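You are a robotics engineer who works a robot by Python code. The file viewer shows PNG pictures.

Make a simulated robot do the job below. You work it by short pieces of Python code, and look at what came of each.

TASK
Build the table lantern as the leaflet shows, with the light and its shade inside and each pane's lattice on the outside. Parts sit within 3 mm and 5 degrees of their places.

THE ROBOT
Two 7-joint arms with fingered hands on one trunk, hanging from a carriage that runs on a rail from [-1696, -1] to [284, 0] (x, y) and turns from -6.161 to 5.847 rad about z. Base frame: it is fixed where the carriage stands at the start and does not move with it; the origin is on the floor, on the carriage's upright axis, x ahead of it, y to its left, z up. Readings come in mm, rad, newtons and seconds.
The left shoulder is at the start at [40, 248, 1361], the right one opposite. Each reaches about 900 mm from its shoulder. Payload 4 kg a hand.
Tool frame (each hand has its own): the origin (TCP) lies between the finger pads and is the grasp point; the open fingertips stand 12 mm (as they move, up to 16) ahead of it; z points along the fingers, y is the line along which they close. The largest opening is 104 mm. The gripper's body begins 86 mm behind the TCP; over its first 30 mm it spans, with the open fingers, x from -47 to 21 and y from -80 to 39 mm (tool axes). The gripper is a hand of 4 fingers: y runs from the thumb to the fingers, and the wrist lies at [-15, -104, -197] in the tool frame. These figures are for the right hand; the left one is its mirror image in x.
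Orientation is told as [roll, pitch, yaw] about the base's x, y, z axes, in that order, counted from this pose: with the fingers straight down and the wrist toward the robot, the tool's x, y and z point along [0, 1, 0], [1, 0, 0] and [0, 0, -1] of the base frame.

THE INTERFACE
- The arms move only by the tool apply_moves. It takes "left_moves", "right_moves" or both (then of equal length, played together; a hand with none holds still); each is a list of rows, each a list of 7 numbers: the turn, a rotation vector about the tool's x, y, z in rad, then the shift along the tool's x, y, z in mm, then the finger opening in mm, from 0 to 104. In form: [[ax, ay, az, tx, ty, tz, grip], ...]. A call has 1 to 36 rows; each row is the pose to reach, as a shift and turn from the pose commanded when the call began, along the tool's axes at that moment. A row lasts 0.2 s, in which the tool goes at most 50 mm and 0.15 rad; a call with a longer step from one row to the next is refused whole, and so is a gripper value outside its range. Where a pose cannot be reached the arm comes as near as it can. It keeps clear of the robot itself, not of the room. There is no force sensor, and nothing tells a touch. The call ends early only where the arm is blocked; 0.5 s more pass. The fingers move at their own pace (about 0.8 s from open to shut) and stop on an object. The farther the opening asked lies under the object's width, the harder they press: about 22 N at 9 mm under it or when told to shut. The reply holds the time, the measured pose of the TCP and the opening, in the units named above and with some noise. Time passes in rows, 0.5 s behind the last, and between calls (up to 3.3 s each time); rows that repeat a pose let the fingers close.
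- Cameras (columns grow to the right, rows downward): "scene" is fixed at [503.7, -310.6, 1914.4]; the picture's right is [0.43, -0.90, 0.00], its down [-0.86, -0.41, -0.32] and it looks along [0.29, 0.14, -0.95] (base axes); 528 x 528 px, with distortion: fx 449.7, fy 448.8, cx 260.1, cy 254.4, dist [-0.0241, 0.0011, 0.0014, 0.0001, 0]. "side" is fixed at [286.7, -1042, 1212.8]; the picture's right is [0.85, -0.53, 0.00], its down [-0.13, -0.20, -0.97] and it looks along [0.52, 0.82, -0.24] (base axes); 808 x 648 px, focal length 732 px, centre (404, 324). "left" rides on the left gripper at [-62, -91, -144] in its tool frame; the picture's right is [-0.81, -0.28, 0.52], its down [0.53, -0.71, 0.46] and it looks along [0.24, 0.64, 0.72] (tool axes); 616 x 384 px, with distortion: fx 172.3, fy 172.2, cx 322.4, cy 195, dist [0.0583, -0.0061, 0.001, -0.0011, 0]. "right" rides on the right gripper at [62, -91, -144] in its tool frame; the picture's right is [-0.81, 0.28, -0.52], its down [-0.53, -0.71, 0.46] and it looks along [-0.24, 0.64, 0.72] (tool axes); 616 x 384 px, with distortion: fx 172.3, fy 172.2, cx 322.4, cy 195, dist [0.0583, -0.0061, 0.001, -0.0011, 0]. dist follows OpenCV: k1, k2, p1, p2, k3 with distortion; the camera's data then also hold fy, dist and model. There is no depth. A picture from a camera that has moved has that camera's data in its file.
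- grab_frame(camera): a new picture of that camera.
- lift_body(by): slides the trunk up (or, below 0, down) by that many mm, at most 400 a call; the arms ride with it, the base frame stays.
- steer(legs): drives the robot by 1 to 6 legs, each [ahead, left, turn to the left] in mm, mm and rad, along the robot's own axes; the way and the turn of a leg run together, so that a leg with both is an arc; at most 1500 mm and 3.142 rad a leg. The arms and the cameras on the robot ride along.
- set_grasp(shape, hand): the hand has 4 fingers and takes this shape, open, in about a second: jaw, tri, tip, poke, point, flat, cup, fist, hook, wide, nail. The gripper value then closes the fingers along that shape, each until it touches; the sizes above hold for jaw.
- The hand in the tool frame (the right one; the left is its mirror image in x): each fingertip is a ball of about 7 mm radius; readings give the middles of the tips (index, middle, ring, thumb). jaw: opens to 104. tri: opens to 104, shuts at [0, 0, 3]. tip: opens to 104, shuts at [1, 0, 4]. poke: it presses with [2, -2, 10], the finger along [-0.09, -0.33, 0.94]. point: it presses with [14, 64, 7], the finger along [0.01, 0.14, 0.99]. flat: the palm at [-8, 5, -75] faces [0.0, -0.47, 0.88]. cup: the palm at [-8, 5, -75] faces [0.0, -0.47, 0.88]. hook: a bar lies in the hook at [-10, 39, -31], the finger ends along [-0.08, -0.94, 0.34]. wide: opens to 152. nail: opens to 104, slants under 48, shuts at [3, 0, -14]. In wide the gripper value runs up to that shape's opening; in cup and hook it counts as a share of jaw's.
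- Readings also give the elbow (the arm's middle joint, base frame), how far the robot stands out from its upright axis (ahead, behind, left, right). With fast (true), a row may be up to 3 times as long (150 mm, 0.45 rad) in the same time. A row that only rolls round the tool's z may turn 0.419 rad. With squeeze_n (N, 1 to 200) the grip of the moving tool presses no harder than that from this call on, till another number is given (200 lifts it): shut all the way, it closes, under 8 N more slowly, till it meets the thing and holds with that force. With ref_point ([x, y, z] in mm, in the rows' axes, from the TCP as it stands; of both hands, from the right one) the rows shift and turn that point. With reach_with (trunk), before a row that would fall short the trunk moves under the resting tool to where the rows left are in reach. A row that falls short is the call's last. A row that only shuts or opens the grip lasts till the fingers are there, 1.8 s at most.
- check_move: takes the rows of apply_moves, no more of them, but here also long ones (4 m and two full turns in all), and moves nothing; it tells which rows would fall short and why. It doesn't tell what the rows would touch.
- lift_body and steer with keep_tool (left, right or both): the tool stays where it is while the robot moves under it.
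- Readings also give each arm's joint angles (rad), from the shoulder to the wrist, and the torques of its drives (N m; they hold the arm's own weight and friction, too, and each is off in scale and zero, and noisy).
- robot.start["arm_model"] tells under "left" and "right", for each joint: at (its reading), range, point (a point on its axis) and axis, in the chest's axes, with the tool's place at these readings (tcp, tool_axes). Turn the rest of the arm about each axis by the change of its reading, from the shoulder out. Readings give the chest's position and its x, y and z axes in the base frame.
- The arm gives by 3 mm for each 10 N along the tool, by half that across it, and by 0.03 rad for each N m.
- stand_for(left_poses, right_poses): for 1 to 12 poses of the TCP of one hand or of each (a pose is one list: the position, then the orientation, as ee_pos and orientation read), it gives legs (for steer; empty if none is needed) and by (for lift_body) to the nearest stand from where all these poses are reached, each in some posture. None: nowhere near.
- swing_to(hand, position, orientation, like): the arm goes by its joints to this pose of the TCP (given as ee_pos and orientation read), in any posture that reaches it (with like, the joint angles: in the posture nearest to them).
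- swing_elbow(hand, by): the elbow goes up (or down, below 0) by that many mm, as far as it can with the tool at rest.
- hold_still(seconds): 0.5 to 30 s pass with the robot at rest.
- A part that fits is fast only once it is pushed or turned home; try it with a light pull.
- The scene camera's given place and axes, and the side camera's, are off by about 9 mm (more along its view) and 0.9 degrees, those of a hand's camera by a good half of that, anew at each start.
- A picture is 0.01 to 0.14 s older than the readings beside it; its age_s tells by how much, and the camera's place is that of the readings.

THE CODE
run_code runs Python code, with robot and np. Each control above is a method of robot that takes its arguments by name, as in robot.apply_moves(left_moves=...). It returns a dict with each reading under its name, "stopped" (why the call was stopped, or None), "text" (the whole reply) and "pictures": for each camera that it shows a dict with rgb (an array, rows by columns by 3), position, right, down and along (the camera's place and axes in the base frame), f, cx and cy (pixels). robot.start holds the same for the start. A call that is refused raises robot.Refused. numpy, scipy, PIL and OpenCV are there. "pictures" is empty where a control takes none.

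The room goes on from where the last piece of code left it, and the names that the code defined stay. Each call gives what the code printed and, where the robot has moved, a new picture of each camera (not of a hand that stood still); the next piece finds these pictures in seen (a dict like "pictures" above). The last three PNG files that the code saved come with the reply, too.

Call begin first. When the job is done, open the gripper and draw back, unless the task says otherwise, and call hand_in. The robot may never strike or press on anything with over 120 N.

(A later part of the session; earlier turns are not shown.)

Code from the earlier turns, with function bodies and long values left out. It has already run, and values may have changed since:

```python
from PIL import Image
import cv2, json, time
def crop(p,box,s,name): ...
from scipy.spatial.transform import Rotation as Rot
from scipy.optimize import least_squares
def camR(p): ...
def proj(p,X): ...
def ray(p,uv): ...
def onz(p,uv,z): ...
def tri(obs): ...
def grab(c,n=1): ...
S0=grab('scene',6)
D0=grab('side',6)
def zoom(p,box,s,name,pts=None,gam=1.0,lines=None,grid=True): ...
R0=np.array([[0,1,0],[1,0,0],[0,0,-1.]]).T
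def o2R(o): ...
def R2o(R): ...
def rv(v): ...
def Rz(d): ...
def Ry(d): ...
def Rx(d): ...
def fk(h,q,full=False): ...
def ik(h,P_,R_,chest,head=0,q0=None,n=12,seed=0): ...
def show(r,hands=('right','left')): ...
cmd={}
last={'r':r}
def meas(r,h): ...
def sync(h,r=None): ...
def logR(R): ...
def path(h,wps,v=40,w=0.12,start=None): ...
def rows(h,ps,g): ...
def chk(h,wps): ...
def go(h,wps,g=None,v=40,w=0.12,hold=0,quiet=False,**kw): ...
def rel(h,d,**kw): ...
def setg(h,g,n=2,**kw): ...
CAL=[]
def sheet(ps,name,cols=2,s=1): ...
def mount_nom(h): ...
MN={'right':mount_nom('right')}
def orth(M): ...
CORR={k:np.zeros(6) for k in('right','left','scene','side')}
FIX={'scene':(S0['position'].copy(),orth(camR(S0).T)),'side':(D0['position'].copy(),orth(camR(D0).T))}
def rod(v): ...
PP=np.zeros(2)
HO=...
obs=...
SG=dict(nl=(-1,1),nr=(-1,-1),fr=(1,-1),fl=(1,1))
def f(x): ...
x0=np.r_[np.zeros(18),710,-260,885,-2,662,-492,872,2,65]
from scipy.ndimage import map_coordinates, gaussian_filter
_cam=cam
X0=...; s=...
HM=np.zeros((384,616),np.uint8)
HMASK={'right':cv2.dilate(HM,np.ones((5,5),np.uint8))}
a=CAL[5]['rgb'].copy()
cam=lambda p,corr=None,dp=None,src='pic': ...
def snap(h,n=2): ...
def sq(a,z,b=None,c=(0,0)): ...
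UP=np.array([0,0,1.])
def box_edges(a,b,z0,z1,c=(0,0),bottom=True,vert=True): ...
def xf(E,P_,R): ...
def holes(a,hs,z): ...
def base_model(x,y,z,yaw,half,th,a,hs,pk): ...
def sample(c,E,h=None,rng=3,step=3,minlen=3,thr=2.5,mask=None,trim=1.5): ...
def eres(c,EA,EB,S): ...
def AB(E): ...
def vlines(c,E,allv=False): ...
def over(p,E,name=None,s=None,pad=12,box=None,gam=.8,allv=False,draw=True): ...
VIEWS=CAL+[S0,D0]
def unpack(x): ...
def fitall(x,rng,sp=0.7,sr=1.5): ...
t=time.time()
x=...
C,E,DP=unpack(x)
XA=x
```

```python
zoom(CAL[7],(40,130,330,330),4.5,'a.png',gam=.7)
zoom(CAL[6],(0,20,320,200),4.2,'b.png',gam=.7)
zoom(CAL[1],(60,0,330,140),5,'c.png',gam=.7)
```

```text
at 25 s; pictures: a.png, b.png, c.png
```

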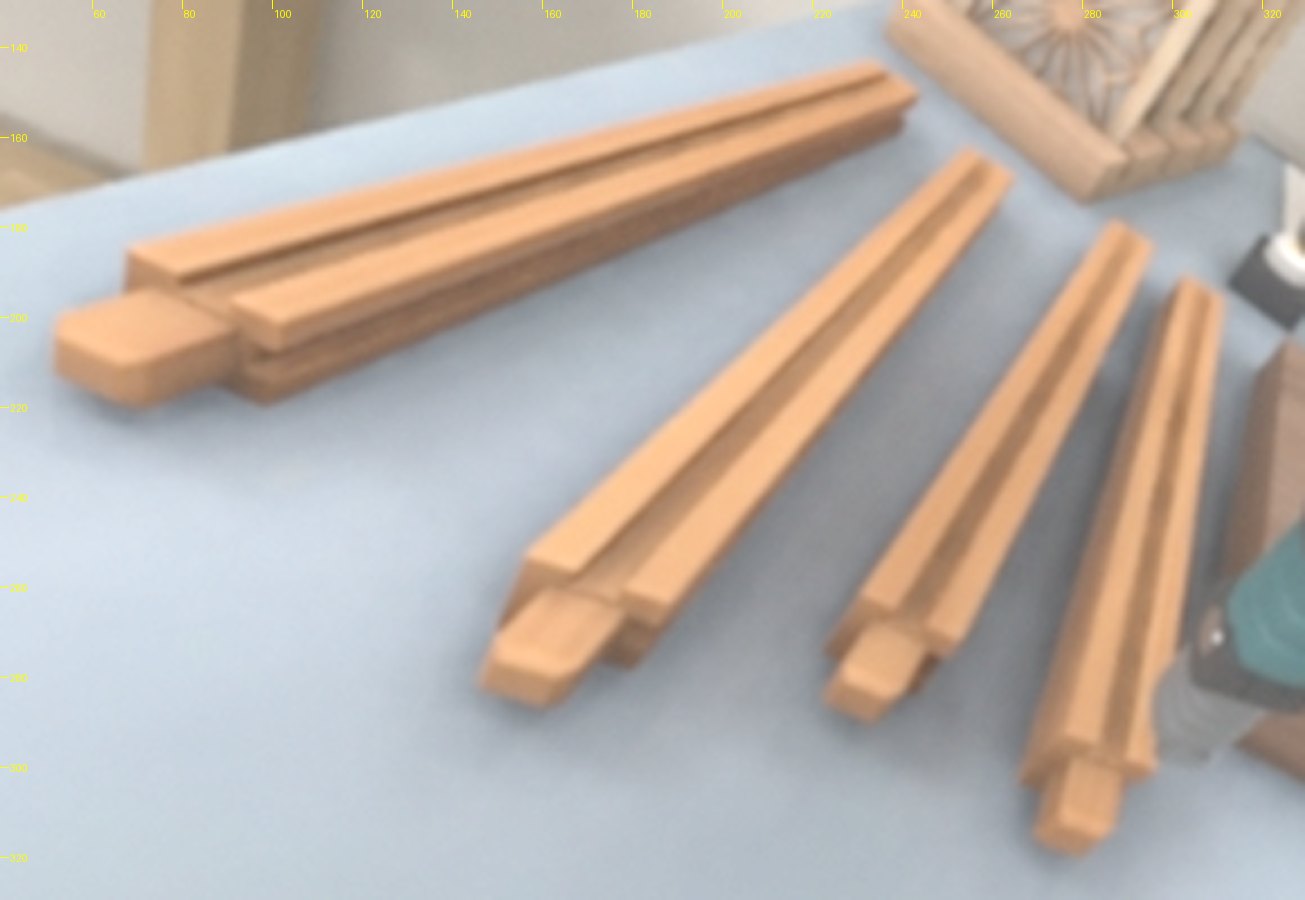

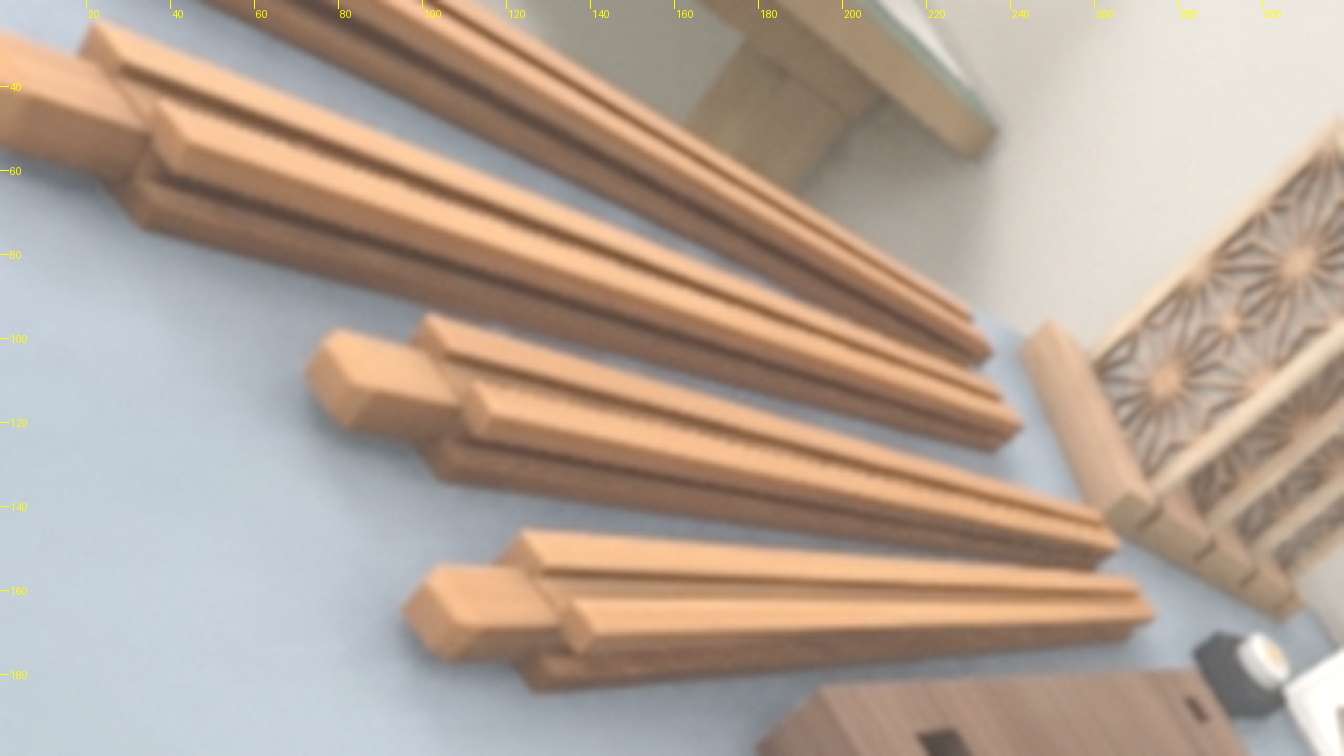

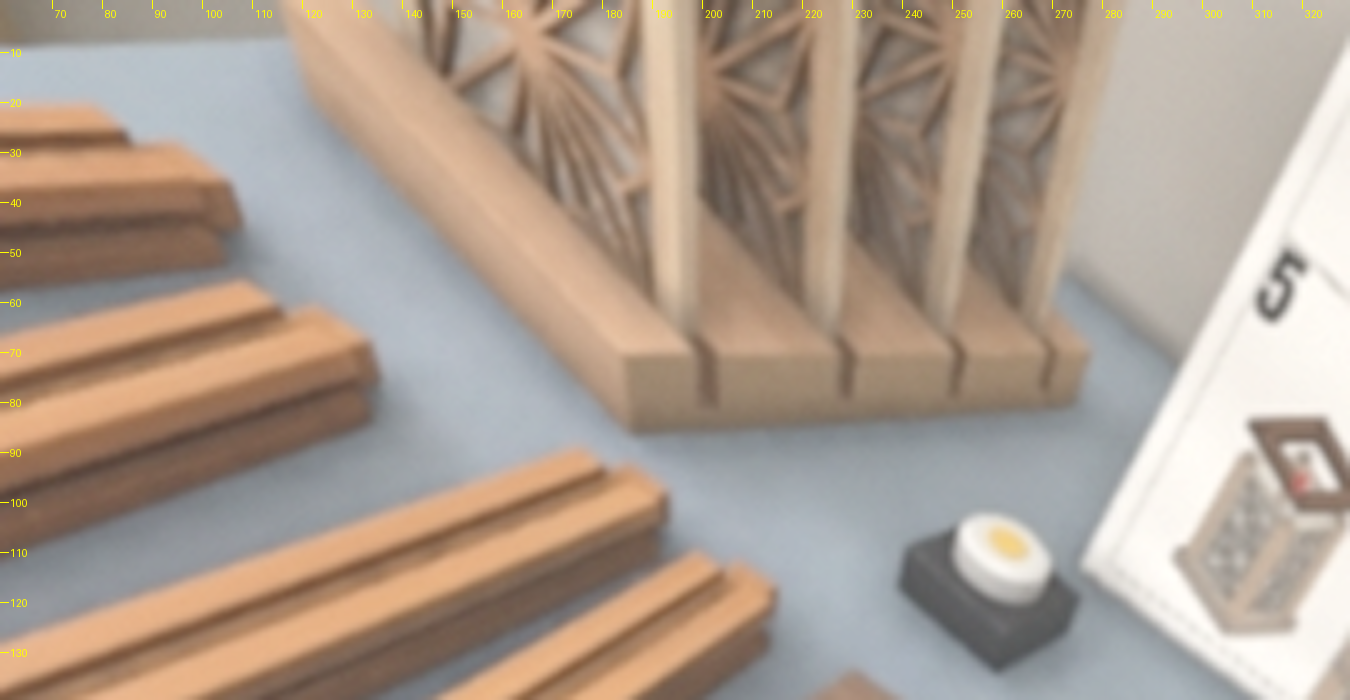

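```python
ZT=XA[20]-XA[23]; BASE=XA[18:22].copy(); print(ZT,BASE)
ex,ey,ez=np.eye(3)
def post_edges(w,L,th,t0,t1,gw,ch=1.5):
    # local: x along the post (0 at centre of body), grooves on +z and -y
    E=[]; a,b=-L/2,L/2
    for sy in(-1,1):
        for sz in(-1,1):
            E.append((np.array([a,sy*w,sz*w]),np.array([b,sy*w,sz*w]),sy*ey,sz*ez))
            E.append((np.array([a-t0+ch,sy*th,sz*th]),np.array([a-1,sy*th,sz*th]),sy*ey,sz*ez))
            E.append((np.array([b+1,sy*th,sz*th]),np.array([b+t1-ch,sy*th,sz*th]),sy*ey,sz*ez))
    for s in(-1,1):
        E.append((np.array([a,s*gw,w]),np.array([b,s*gw,w]),ez,ez)); E.append((np.array([a,-w,s*gw]),np.array([b,-w,s*gw]),-ey,-ey))
    for xx,n,xt in((a,-ex,a-t0),(b,ex,b+t1)):
        for s in(-1,1):
            E.append((np.array([xx,s*gw,w]),np.array([xx,s*w,w]),ez,n)); E.append((np.array([xx,-w,s*gw]),np.array([xx,-w,s*w]),-ey,n))
            k=th-ch*.5; xt2=xt-n[0]*ch*.5
            E.append((np.array([xt2,-k,s*k]),np.array([xt2,k,s*k]),s*ez,n)); E.append((np.array([xt2,s*k,-k]),np.array([xt2,s*k,k]),s*ey,n))
        E.append((np.array([xx,w,-w]),np.array([xx,w,w]),ey,n)); E.append((np.array([xx,-w,-w]),np.array([xx,w,-w]),-ez,n))
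    return E
def fit(model,x,views,rngs=(3,2,1.5),prior=None,masks=None,step=3,quiet=False,minlen=3,thr=2.5):
    x=np.array(x,float); cs=[cam(p) for p in views]; x00=x.copy()
    for rng in rngs:
        E=model(x); Ss=[sample(c,E,p['h'],rng=rng,step=step,minlen=minlen,thr=thr,mask=p.get('mask')) for c,p in zip(cs,views)]
        def f(x):
            EA,EB=AB(model(x)); r=np.concatenate([eres(c,EA,EB,S)/0.4 for c,S in zip(cs,Ss)])
            r=np.sign(r)*np.sqrt(np.log1p(r*r))*1.5
            return np.r_[r,(x-x00)/(prior if prior is not None else 50)]
        s=least_squares(f,x,max_nfev=25,diff_step=None); x=s.x
    if not quiet:
        sd=np.sqrt(np.diag(np.linalg.pinv(s.jac.T@s.jac)))
        print('fit',x,'sd',sd,'n',[len(S[0]) for S in Ss],'med',round(np.median(np.abs(s.fun))*.4/1.5,2))
    return x
# first guess from clicks: centre of top face at near / far shoulder
c7=cam(CAL[7]); c6=cam(CAL[6]); cS=cam(S0)
near=onz(c7,[(85,193),(172,258),(242,266),(286,296)],ZT+21); far=onz(c7,[(238,147),(259,166),(291,181),(307,194)],ZT+21)
print(near,far,onz(cS,[(153,292.5),(176.5,315),(197,317.5),(214,330),(198.5,223.5),(212,237.5),(238.5,243),(251,252)],ZT+21))
```

```text
863.3377818805022 [ 706.43 -269.57  888.94   -2.46]
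[[ 610.36   17.27  884.34]
 [ 589.94  -56.24  884.34]
 [ 605.88 -103.27  884.34]
 [ 597.27 -151.48  884.34]] [[ 809.97    2.56  884.34]
 [ 790.44  -45.89  884.34]
 [ 808.84 -107.36  884.34]
 [ 798.13 -146.46  884.34]] [[ 617.31   15.26  884.34]
 [ 594.39  -59.47  884.34]
 [ 609.4  -104.78  884.34]
 [ 600.68 -152.91  884.34]
 [ 813.93   -1.89  884.34]
 [ 795.83  -48.07  884.34]
 [ 810.31 -112.    884.34]
 [ 802.69 -148.86  884.34]]
at 25 s; pictures: none, as the robot has not moved
```

```python
def posts_model(x):
    E=[]; pe=post_edges(*x[12:18])
    for i in range(4): E+=xf(pe,np.array([x[3*i],x[3*i+1],ZT+x[12]]),Rz(x[3*i+2]))
    return E
xp=[]
for a,b in zip(near,far): xp+=[(a[0]+b[0])/2+1,(a[1]+b[1])/2,np.degrees(np.arctan2(b[1]-a[1],b[0]-a[0]))]
xp+=[11,200,5.8,16,11,3.7]
PV=[CAL[i] for i in(0,1,2,3,4,5,6,7,8,10)]+[D0]
xp=fit(posts_model,xp,PV,rngs=(3,2,1.5,1.5),minlen=3,step=2.5)
print(xp[:12].reshape(4,3),xp[12:])
E=posts_model(xp); over(CAL[7],E,'a.png'); over(CAL[2],E,'b.png'); over(D0,E,'c.png')
```

```text
fit [ 712.88    8.06   -4.75  693.26  -53.71    2.82  708.68 -108.09   -1.57  700.59 -150.96    1.39   10.71  206.46    5.91   12.2    11.72    3.32] sd [0.06 0.02 0.01 0.05 0.01 0.01 0.06 0.01 0.01 0.06 0.01 0.01 0.   0.1  0.02 0.04 0.14 0.01] n [1602, 1806, 1479, 906, 1026, 1188, 1947, 801, 1748, 1364, 1369] med 0.27
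[[ 712.88    8.06   -4.75]
 [ 693.26  -53.71    2.82]
 [ 708.68 -108.09   -1.57]
 [ 700.59 -150.96    1.39]] [ 10.71 206.46   5.91  12.2   11.72   3.32]
at 25 s; pictures: a.png, b.png, c.png
```

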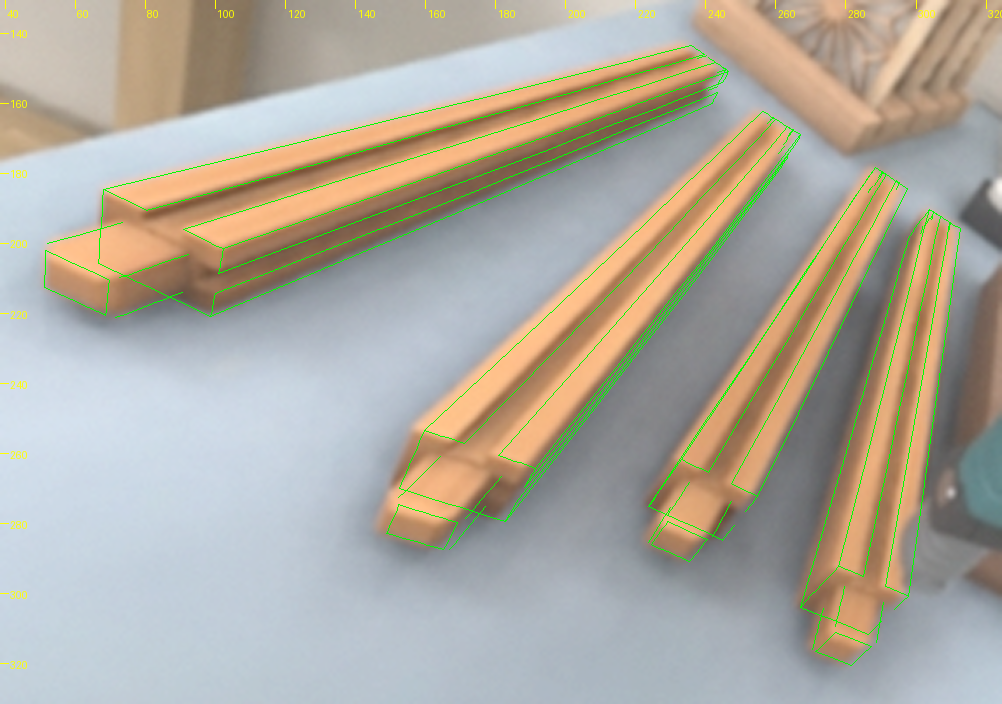

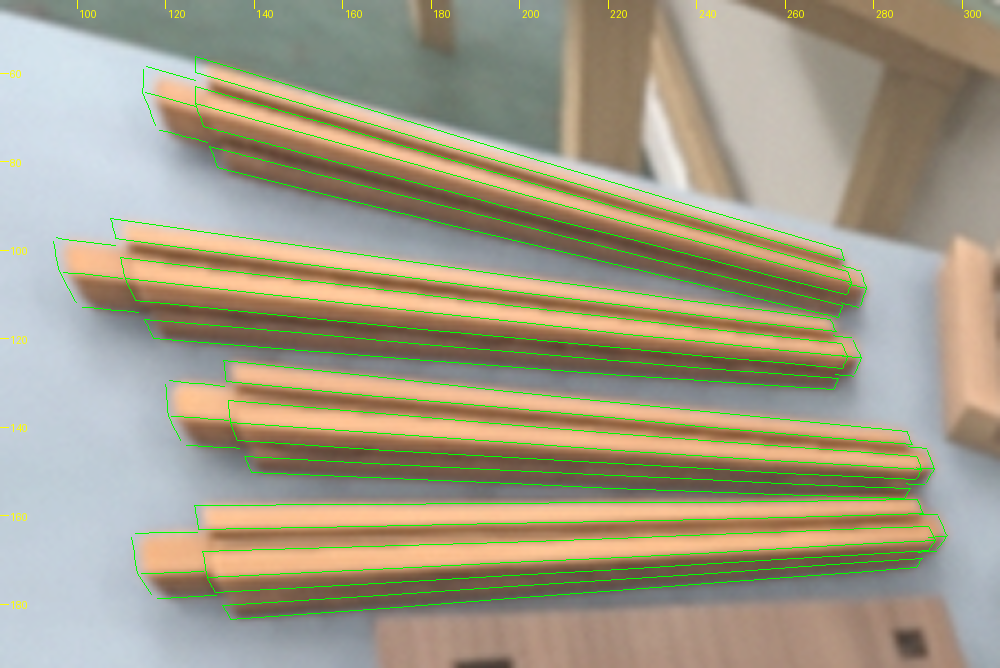

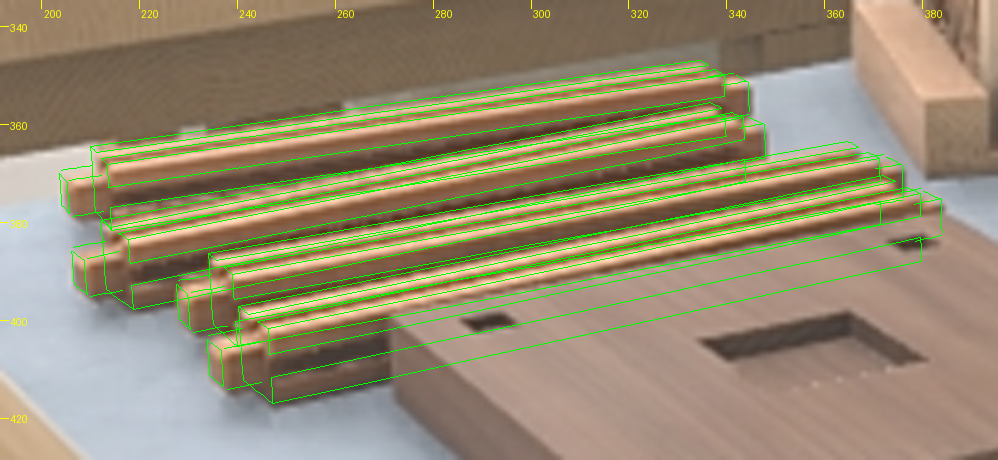

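```python
BD=XA[22:27].copy()
def Ebase(): return base_model(*BASE,*BD)
FR=np.r_[XA[27:29],ZT+XA[29],XA[30]]; FD=np.r_[XA[31],XA[29],XA[32:35]]
def Eframe(): return base_model(*FR,*FD)
def locate(p,E,rngs=(3,2,1.2),sp=0.7,sr=1.5,quiet=False):
    m=np.r_[(p['meas'][0]-p['pic'][0])/2,logR(p['meas'][1]@p['pic'][1].T)*500]; d=m.copy(); EA,EB=AB(E)
    for rng in rngs:
        S=sample(cam(p,dp=d),E,p['h'],rng=rng,mask=p.get('mask'))
        def f(d):
            r=eres(cam(p,dp=d),EA,EB,S)/0.4; r=np.sign(r)*np.sqrt(np.log1p(r*r))
            return np.r_[r*.6,(d-m)/np.array([sp]*3+[sr]*3)]
        s=least_squares(f,d); d=s.x
    p['dp']=d; T=(p['pic'][0]+d[:3],rod(d[3:]/1000)@p['pic'][1]); p['true']=T
    if not quiet: print('true-cmd',T[0]-p['cmd'][0],logR(T[1]@p['cmd'][1].T)*1000,'meas-cmd',p['pic'][0]+m[:3]-p['cmd'][0],'n',len(S[0]),'med',round(np.median(np.abs(eres(cam(p),EA,EB,S))),2))
    return T
go('right',[((720,-330,1010),Rz(30)@R0),((720,-300,970),Rz(30)@R0)])
for i in range(3):
    p=snap('right',1); locate(p,Ebase()); last['r']=robot.hold_still(seconds=1.0)
for d in([0,1,0],[0,1,0],[0,-1,0],[0,-1,0],[1,0,0],[-1,0,0],[0,0,-10]):
    rel('right',d,quiet=True); p=snap('right',1); print(d,end=' '); locate(p,Ebase())
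```

```text
right at [ 720. -300.  970.] err [ 0.2 -0.6 -0.1] [ 0.03 -0.05  0.08] open 103.6 q [ 0.08  1.19 -0.47  2.05  0.98 -0.79  0.13]
true-cmd [ 0.85 -0.64 -1.24] [ 0.73 -2.16  1.43] meas-cmd [ 0.21 -0.61 -0.4 ] n 216 med 0.12
true-cmd [ 0.68 -0.42 -1.14] [ 0.99 -2.08  1.96] meas-cmd [ 0.12 -0.61 -0.2 ] n 216 med 0.12
true-cmd [ 0.72 -0.37 -1.1 ] [ 1.08 -2.12  2.1 ] meas-cmd [ 0.12 -0.55 -0.2 ] n 216 med 0.12
[0, 1, 0] true-cmd [ 0.49 -0.43 -1.17] [ 0.37 -1.16  2.01] meas-cmd [-0.07  0.63 -0.85] n 214 med 0.12
[0, 1, 0] true-cmd [ 0.79  0.48 -1.02] [ 0.4  -1.4   1.98] meas-cmd [0.04 0.68 0.31] n 217 med 0.12
[0, -1, 0] true-cmd [ 0.29 -0.04 -1.19] [ 1.5  -1.63  1.75] meas-cmd [-0.4  -0.14 -0.3 ] n 214 med 0.12
[0, -1, 0] true-cmd [ 0.29  0.93 -1.19] [ 1.52 -1.66  1.8 ] meas-cmd [-0.39  0.88 -0.29] n 215 med 0.12
[1, 0, 0] true-cmd [ 0.47  0.96 -1.57] [ 1.11 -1.74  1.55] meas-cmd [ 0.95  0.49 -1.55] n 218 med 0.12
[-1, 0, 0] true-cmd [ 0.64  0.4  -1.67] [ 0.71 -1.01  1.58] meas-cmd [ 0.2  -0.26 -0.57] n 215 med 0.12
[0, 0, -10] true-cmd [0.68 1.02 0.23] [ 0.9  -1.02  1.64] meas-cmd [-0.43  1.21  1.65] n 222 med 0.14
at 34 s; pictures: scene, right, side
```

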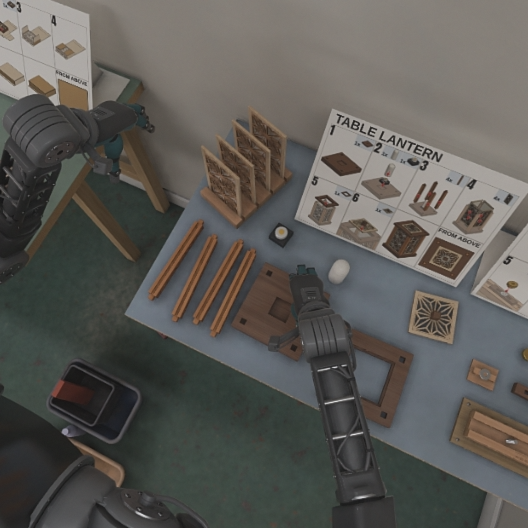

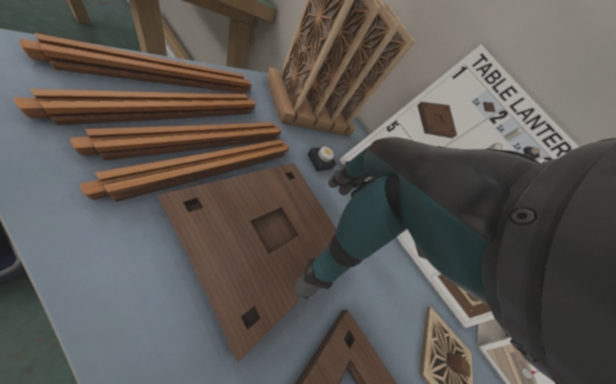

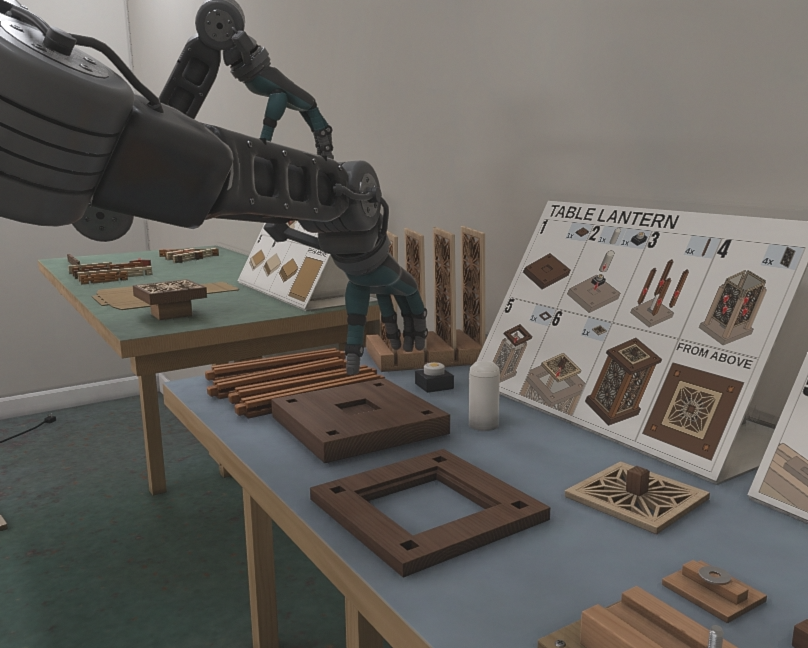

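```python
LV=[]
for P_,R_ in [((800,-290,975),Rz(0)@R0),((830,-240,975),Rz(50)@R0),((790,-430,990),Rz(10)@R0)]:
    go('right',[(P_,R_)],hold=2); p=snap('right',3); locate(p,Ebase()+Eframe()); LV.append(p)
sheet(LV,'a.png')
r=robot.set_grasp(shape='tri',hand='right'); last['r']=r; print(r['right_fingertips'])
```

```text
right at [ 800. -290.  975.] err [-0.3  1.7 -0.3] [-0.17 -0.   -0.  ] open 103.6 q [ 0.28  0.83 -0.5   1.91  0.49 -1.17  0.65]
true-cmd [-0.    1.93 -0.7 ] [-5.66  0.66 -1.28] meas-cmd [-0.58  1.33 -0.66] n 348 med 0.17
right at [ 830. -240.  975.] err [ 0.2  2.4 -0.9] [-0.12  0.03  0.13] open 103.6 q [ 0.55  0.78 -0.65  1.6   1.2  -1.05 -0.47]
true-cmd [-0.24  2.1  -1.66] [-0.72  1.16 -0.  ] meas-cmd [ 0.48  2.39 -0.95] n 285 med 0.11
right at [ 790. -430.  990.] err [0.9 0.6 0.5] [ 0.32 -0.18  0.26] open 103.6 q [ 0.16  1.19 -0.36  1.77  1.05 -0.83  0.19]
true-cmd [ 0.18  1.4  -0.11] [ 4.57 -1.79  5.51] meas-cmd [0.58 1.39 0.02] n 643 med 0.21
[[8.6, 58.1, 3.0], [-8.4, 59.2, 4.1], [-25.3, -8.2, -51.2], [0.0, -59.0, 1.4]]
at 40 s; pictures: scene, right, side, a.png
```

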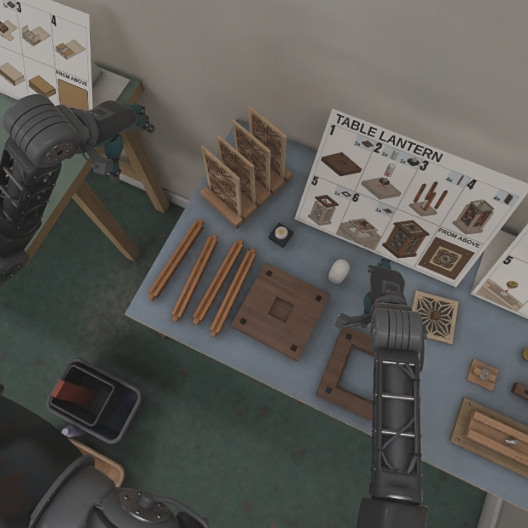

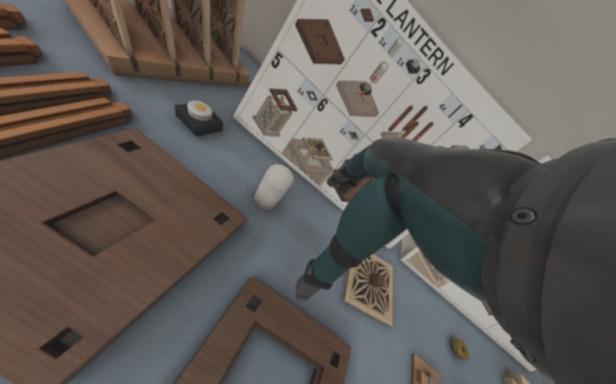

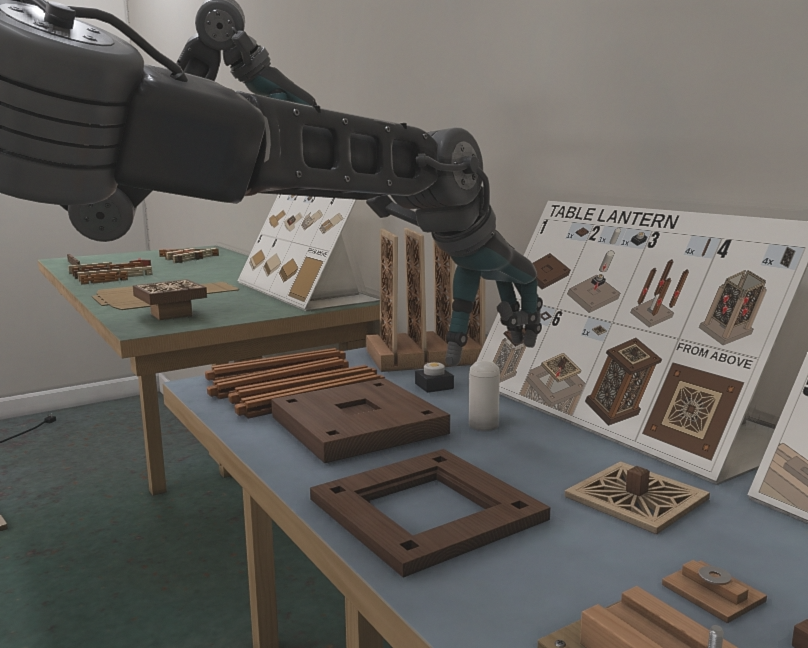

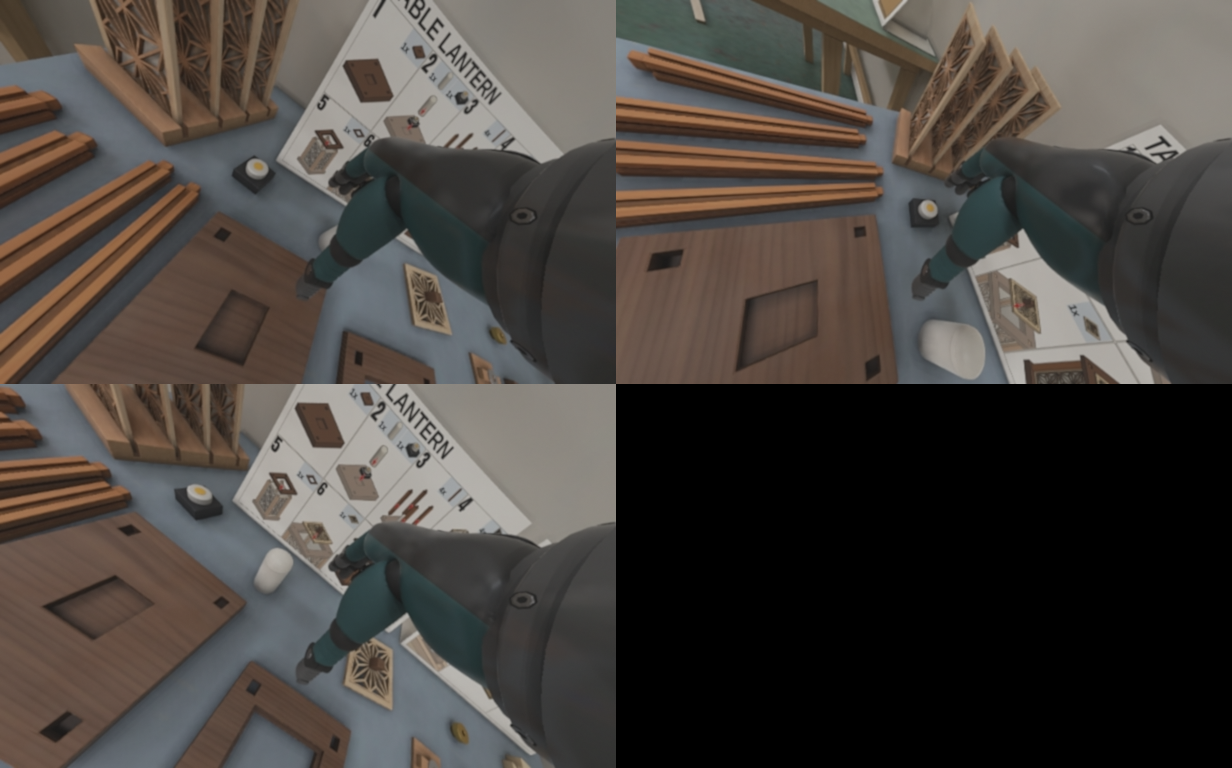

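```python
def circ(r,z,n=16,top=True):
    E=[]
    for i in range(n):
        a,b=2*np.pi*i/n,2*np.pi*(i+1)/n; m=(a+b)/2; k=r*(1+0.33*(1/np.cos(np.pi/n)-1)*2); N=np.array([np.cos(m),np.sin(m),0])
        E.append((np.array([k*np.cos(a),k*np.sin(a),z]),np.array([k*np.cos(b),k*np.sin(b),z]),UP if top else N,N))
    return E
def light_E(a,h,r,h2): return box_edges(a,a,0,h)+circ(r,h+h2,10)+circ(r,h,10,False)
def light_model(x): return xf(light_E(*x[3:7]),np.array([x[0],x[1],ZT]),Rz(x[2]))
cD=cam(D0)
print(tri([(cD,(434,364.5)),(cam(LV[0]),(258,166)),(cam(LV[1]),(312,208)),(cam(LV[2]),(200,108))]))
print('light base corners',onz(cD,[(414.5,383.5),(427,391.5),(453,388)],ZT))
print('shade',tri([(cD,(484,362)),(cam(LV[1]),(352,362)),(cam(LV[2]),(281,173))]), onz(cD,[(483,429.5)],ZT))
print('leaflet',tri([(cD,(716,482)),(cam(S0),(455,286.5))]),tri([(cD,(548,201)),(cam(S0),(332.5,109))]),onz(cam(LV[2]),[(233,116)],ZT),onz(cD,[(716,482)],ZT))
xl=fit(light_model,[878,-190,-9,20,20,14,10],LV+[D0,CAL[0],CAL[1],CAL[10]],rngs=(4,3,2,1.5),minlen=2,step=2)
E=light_model(xl); sheet([over(p,E,s=12) for p in(LV[0],LV[1],LV[2],D0)],'a.png')
```

```text
(array([ 877.68, -191.35,  894.16]), [array([-0.69,  0.58]), array([-0.11,  0.78]), array([ 1.46, -0.11]), array([-0.47, -0.46])])
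light base corners [[ 857.85 -170.55  863.34]
 [ 853.1  -211.02  863.34]
 [ 893.71 -219.23  863.34]]
shade (array([ 837.4 , -356.06,  946.43]), [array([-2.39,  0.7 ]), array([ 4.63, -2.4 ]), array([0.11, 2.06])]) [[ 830.69 -369.82  863.34]]
leaflet (array([ 937.89, -621.28,  864.68]), [array([-3.31,  1.02]), array([ 1.44, -0.58])]) (array([1080.56, -206.03, 1125.98]), [array([ 0.24, -0.1 ]), array([-0.17,  0.11])]) [[ 938.51 -200.86  863.34]] [[ 945.38 -620.06  863.34]]
fit [ 877.78 -191.36   -9.99   22.07   18.84   15.13   11.08] sd [0.07 0.06 0.18 0.04 0.09 0.07 0.12] n [86, 69, 100, 76, 69, 65, 38] med 0.2
at 40 s; pictures: a.png
```

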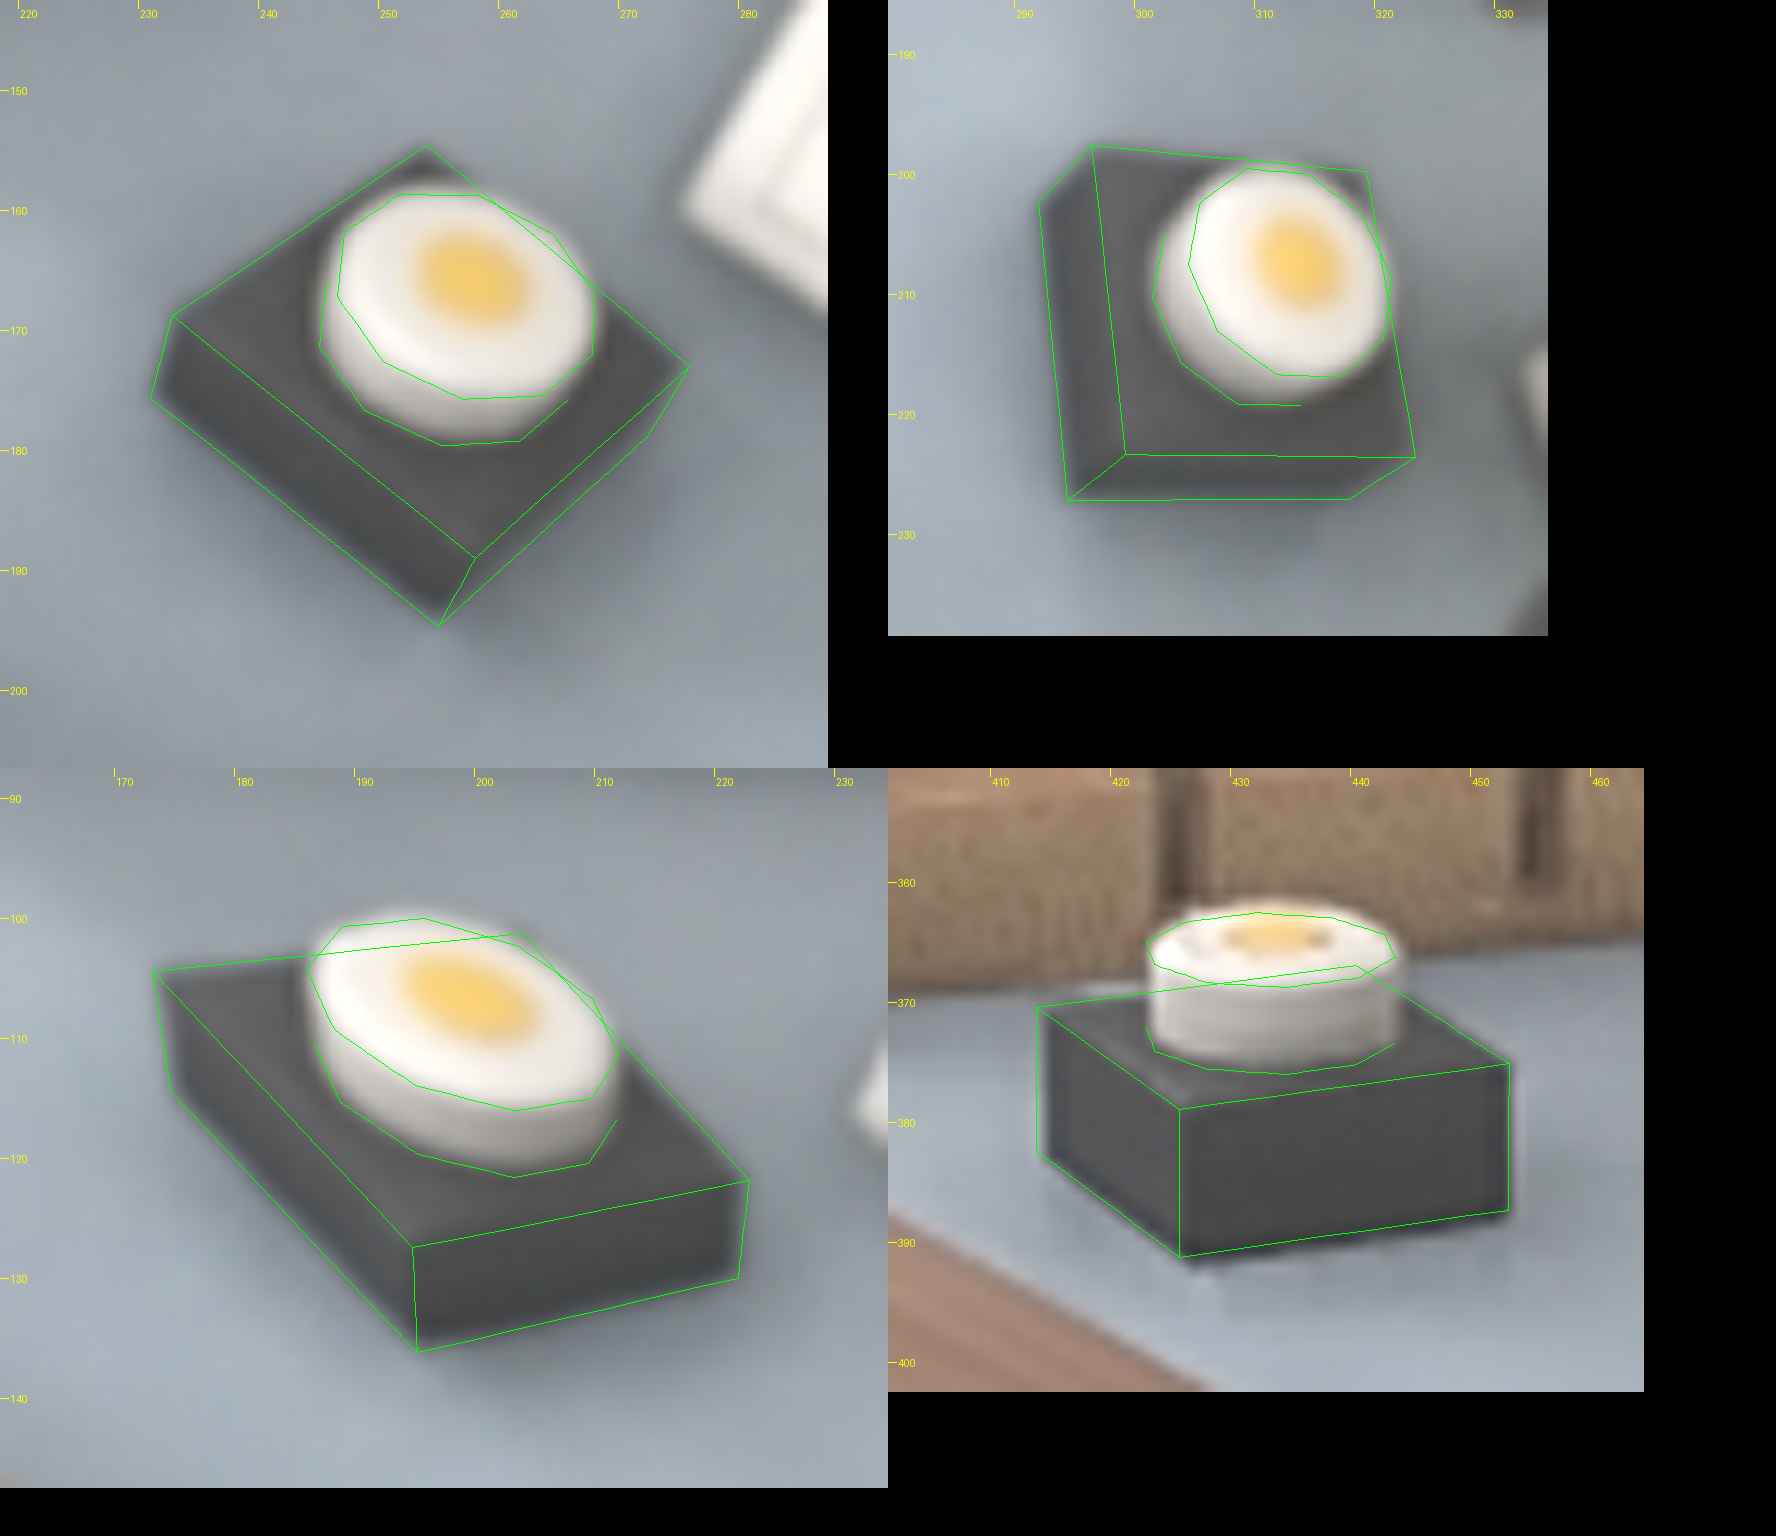

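```python
pl=grab('left',1); Pm,Rm=meas(last['r'],'left')
Ml=np.diag([-1,1,1.]); Rr=MN['right'][1]; Rl=Ml@Rr@np.diag([-1,1,1.])
print(Rm.T@camR(pl).T, Rl)
MN['left']=(np.array([-62,-91,-144.]),Rl)
HMASK['left']=np.zeros((384,616),np.uint8); m=HMASK['right'][:,::-1]; HMASK['left'][:,30:]=m[:,:-30]; HMASK['left'][:,:30]=m[:,:1]
poses=[((700,-20,1080),Rz(-20)@R0),((690,-80,990),Rz(-25)@R0),((720,-100,980),Rz(-60)@Ry(-15)@R0),((660,-130,970),Rz(-40)@Ry(-30)@R0),((760,-100,1000),Rz(-85)@Ry(-10)@R0),((680,-100,1020),Rz(-50)@Ry(-20)@Rx(25)@R0)]
print(chk('left',poses))
for P_,R_ in poses:
    o=ik('left',P_,R_,np.array([260,0,1361.]),q0=last['r']['left_joint angles'],n=3); print([(round(a[0],2),a[1],a[2]) for a in o[:1]])
```

```text
[[-0.81  0.53  0.24]
 [-0.28 -0.71  0.64]
 [ 0.52  0.46  0.72]] [[-0.81  0.53  0.24]
 [-0.28 -0.71  0.64]
 [ 0.52  0.46  0.72]]
every row is in reach
left fingertips at the last pose, as now bent (base frame): [[712.0, -146.0, 1035.0], [723.0, -135.0, 1042.0], [732.0, -124.0, 1052.0], [644.0, -58.0, 999.0]]
[(np.float64(0.4), array([ 1.02,  0.48, -1.31,  2.12,  0.55, -1.52,  1.11]), array([ 560.09,  372.91, 1209.28]))]
[(np.float64(0.57), array([ 0.61,  0.26, -1.16,  1.91,  0.21, -1.44,  0.82]), array([ 492.89,  302.99, 1104.1 ]))]
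[(np.float64(0.71), array([ 0.98,  0.48, -1.52,  1.81,  0.61, -0.62,  0.51]), array([ 551.09,  371.87, 1194.03]))]
[(np.float64(0.56), array([ 0.51,  0.41, -1.39,  1.95, -0.38, -0.84,  1.08]), array([ 455.09,  348.92, 1092.64]))]
[(np.float64(0.68), array([ 0.81,  0.28, -1.06,  1.48,  1.27, -1.  , -0.64]), array([ 541.63,  311.64, 1151.72]))]
[(np.float64(0.46), array([ 0.59,  0.33, -1.37,  2.05, -0.26, -1.23,  0.62]), array([ 482.46,  324.9 , 1102.09]))]
at 40 s; pictures: scene, side
```

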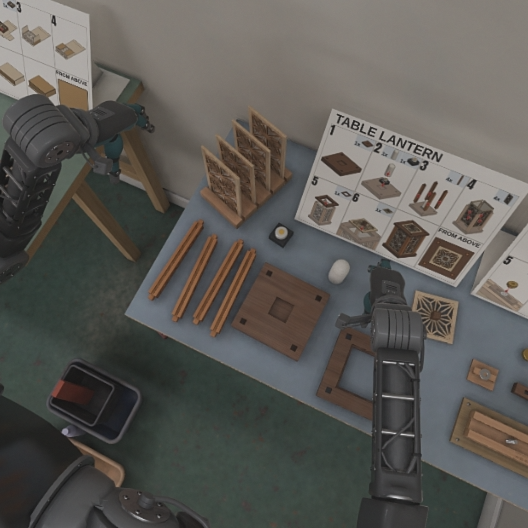

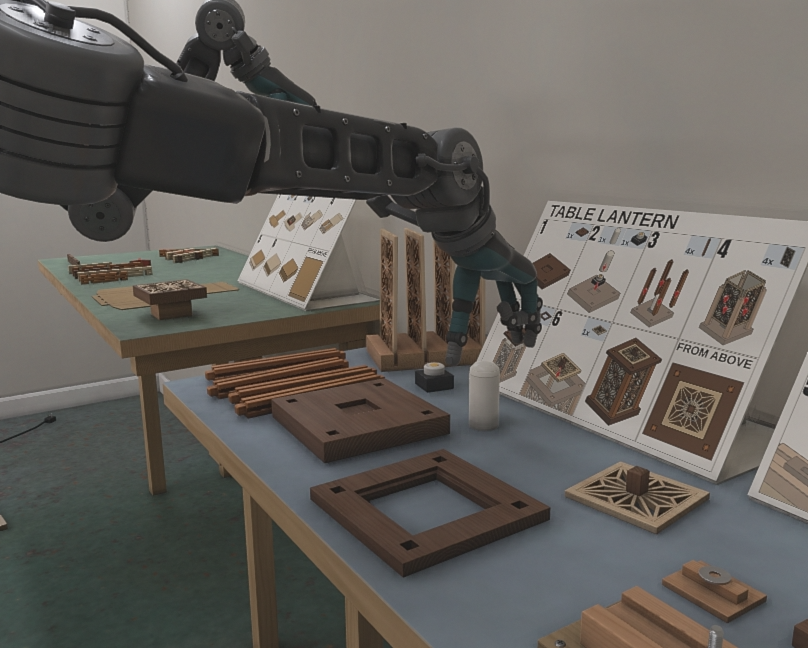

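```python
CL=[]
for P_,R_ in poses:
    r=go('left',[(P_,R_)],hold=3); CL.append(snap('left'))
sheet(CL,'a.png')
```

```text
left at [ 700.  -20. 1080.] err [-2.8 -0.8  1.8] [ 0.11 -0.04 -0.17] open 103.9 q [ 0.51  0.23 -0.87  2.12  0.2  -1.72  0.65]
left at [690. -80. 990.] err [-0.7  2.8  4.2] [ 0.02  0.18 -0.1 ] open 103.9 q [ 0.46  0.18 -1.02  1.93  0.11 -1.48  0.67]
left at [ 720. -100.  980.] err [-1.4 -1.2  1.4] [ 0.06  0.1  -0.06] open 103.9 q [ 0.57  0.38 -1.07  1.81  0.62 -0.84  0.07]
left at [ 660. -130.  970.] err [-0.3  0.   1.9] [-0.28  0.05 -0.14] open 103.9 q [ 0.04  0.23 -0.96  1.96 -0.27 -0.69  0.47]
left at [ 760. -100. 1000.] err [1.  1.7 0. ] [-0.23  0.32 -0.09] open 103.9 q [ 0.93  0.34 -1.22  1.48  1.4  -0.89 -0.61]
left at [ 680. -100. 1020.] err [-0.3 -0.4  0.4] [-0.31  0.11 -0.12] open 103.9 q [ 0.52  0.31 -1.3   2.05 -0.28 -1.21  0.55]
at 52 s; pictures: scene, left, side, a.png
```

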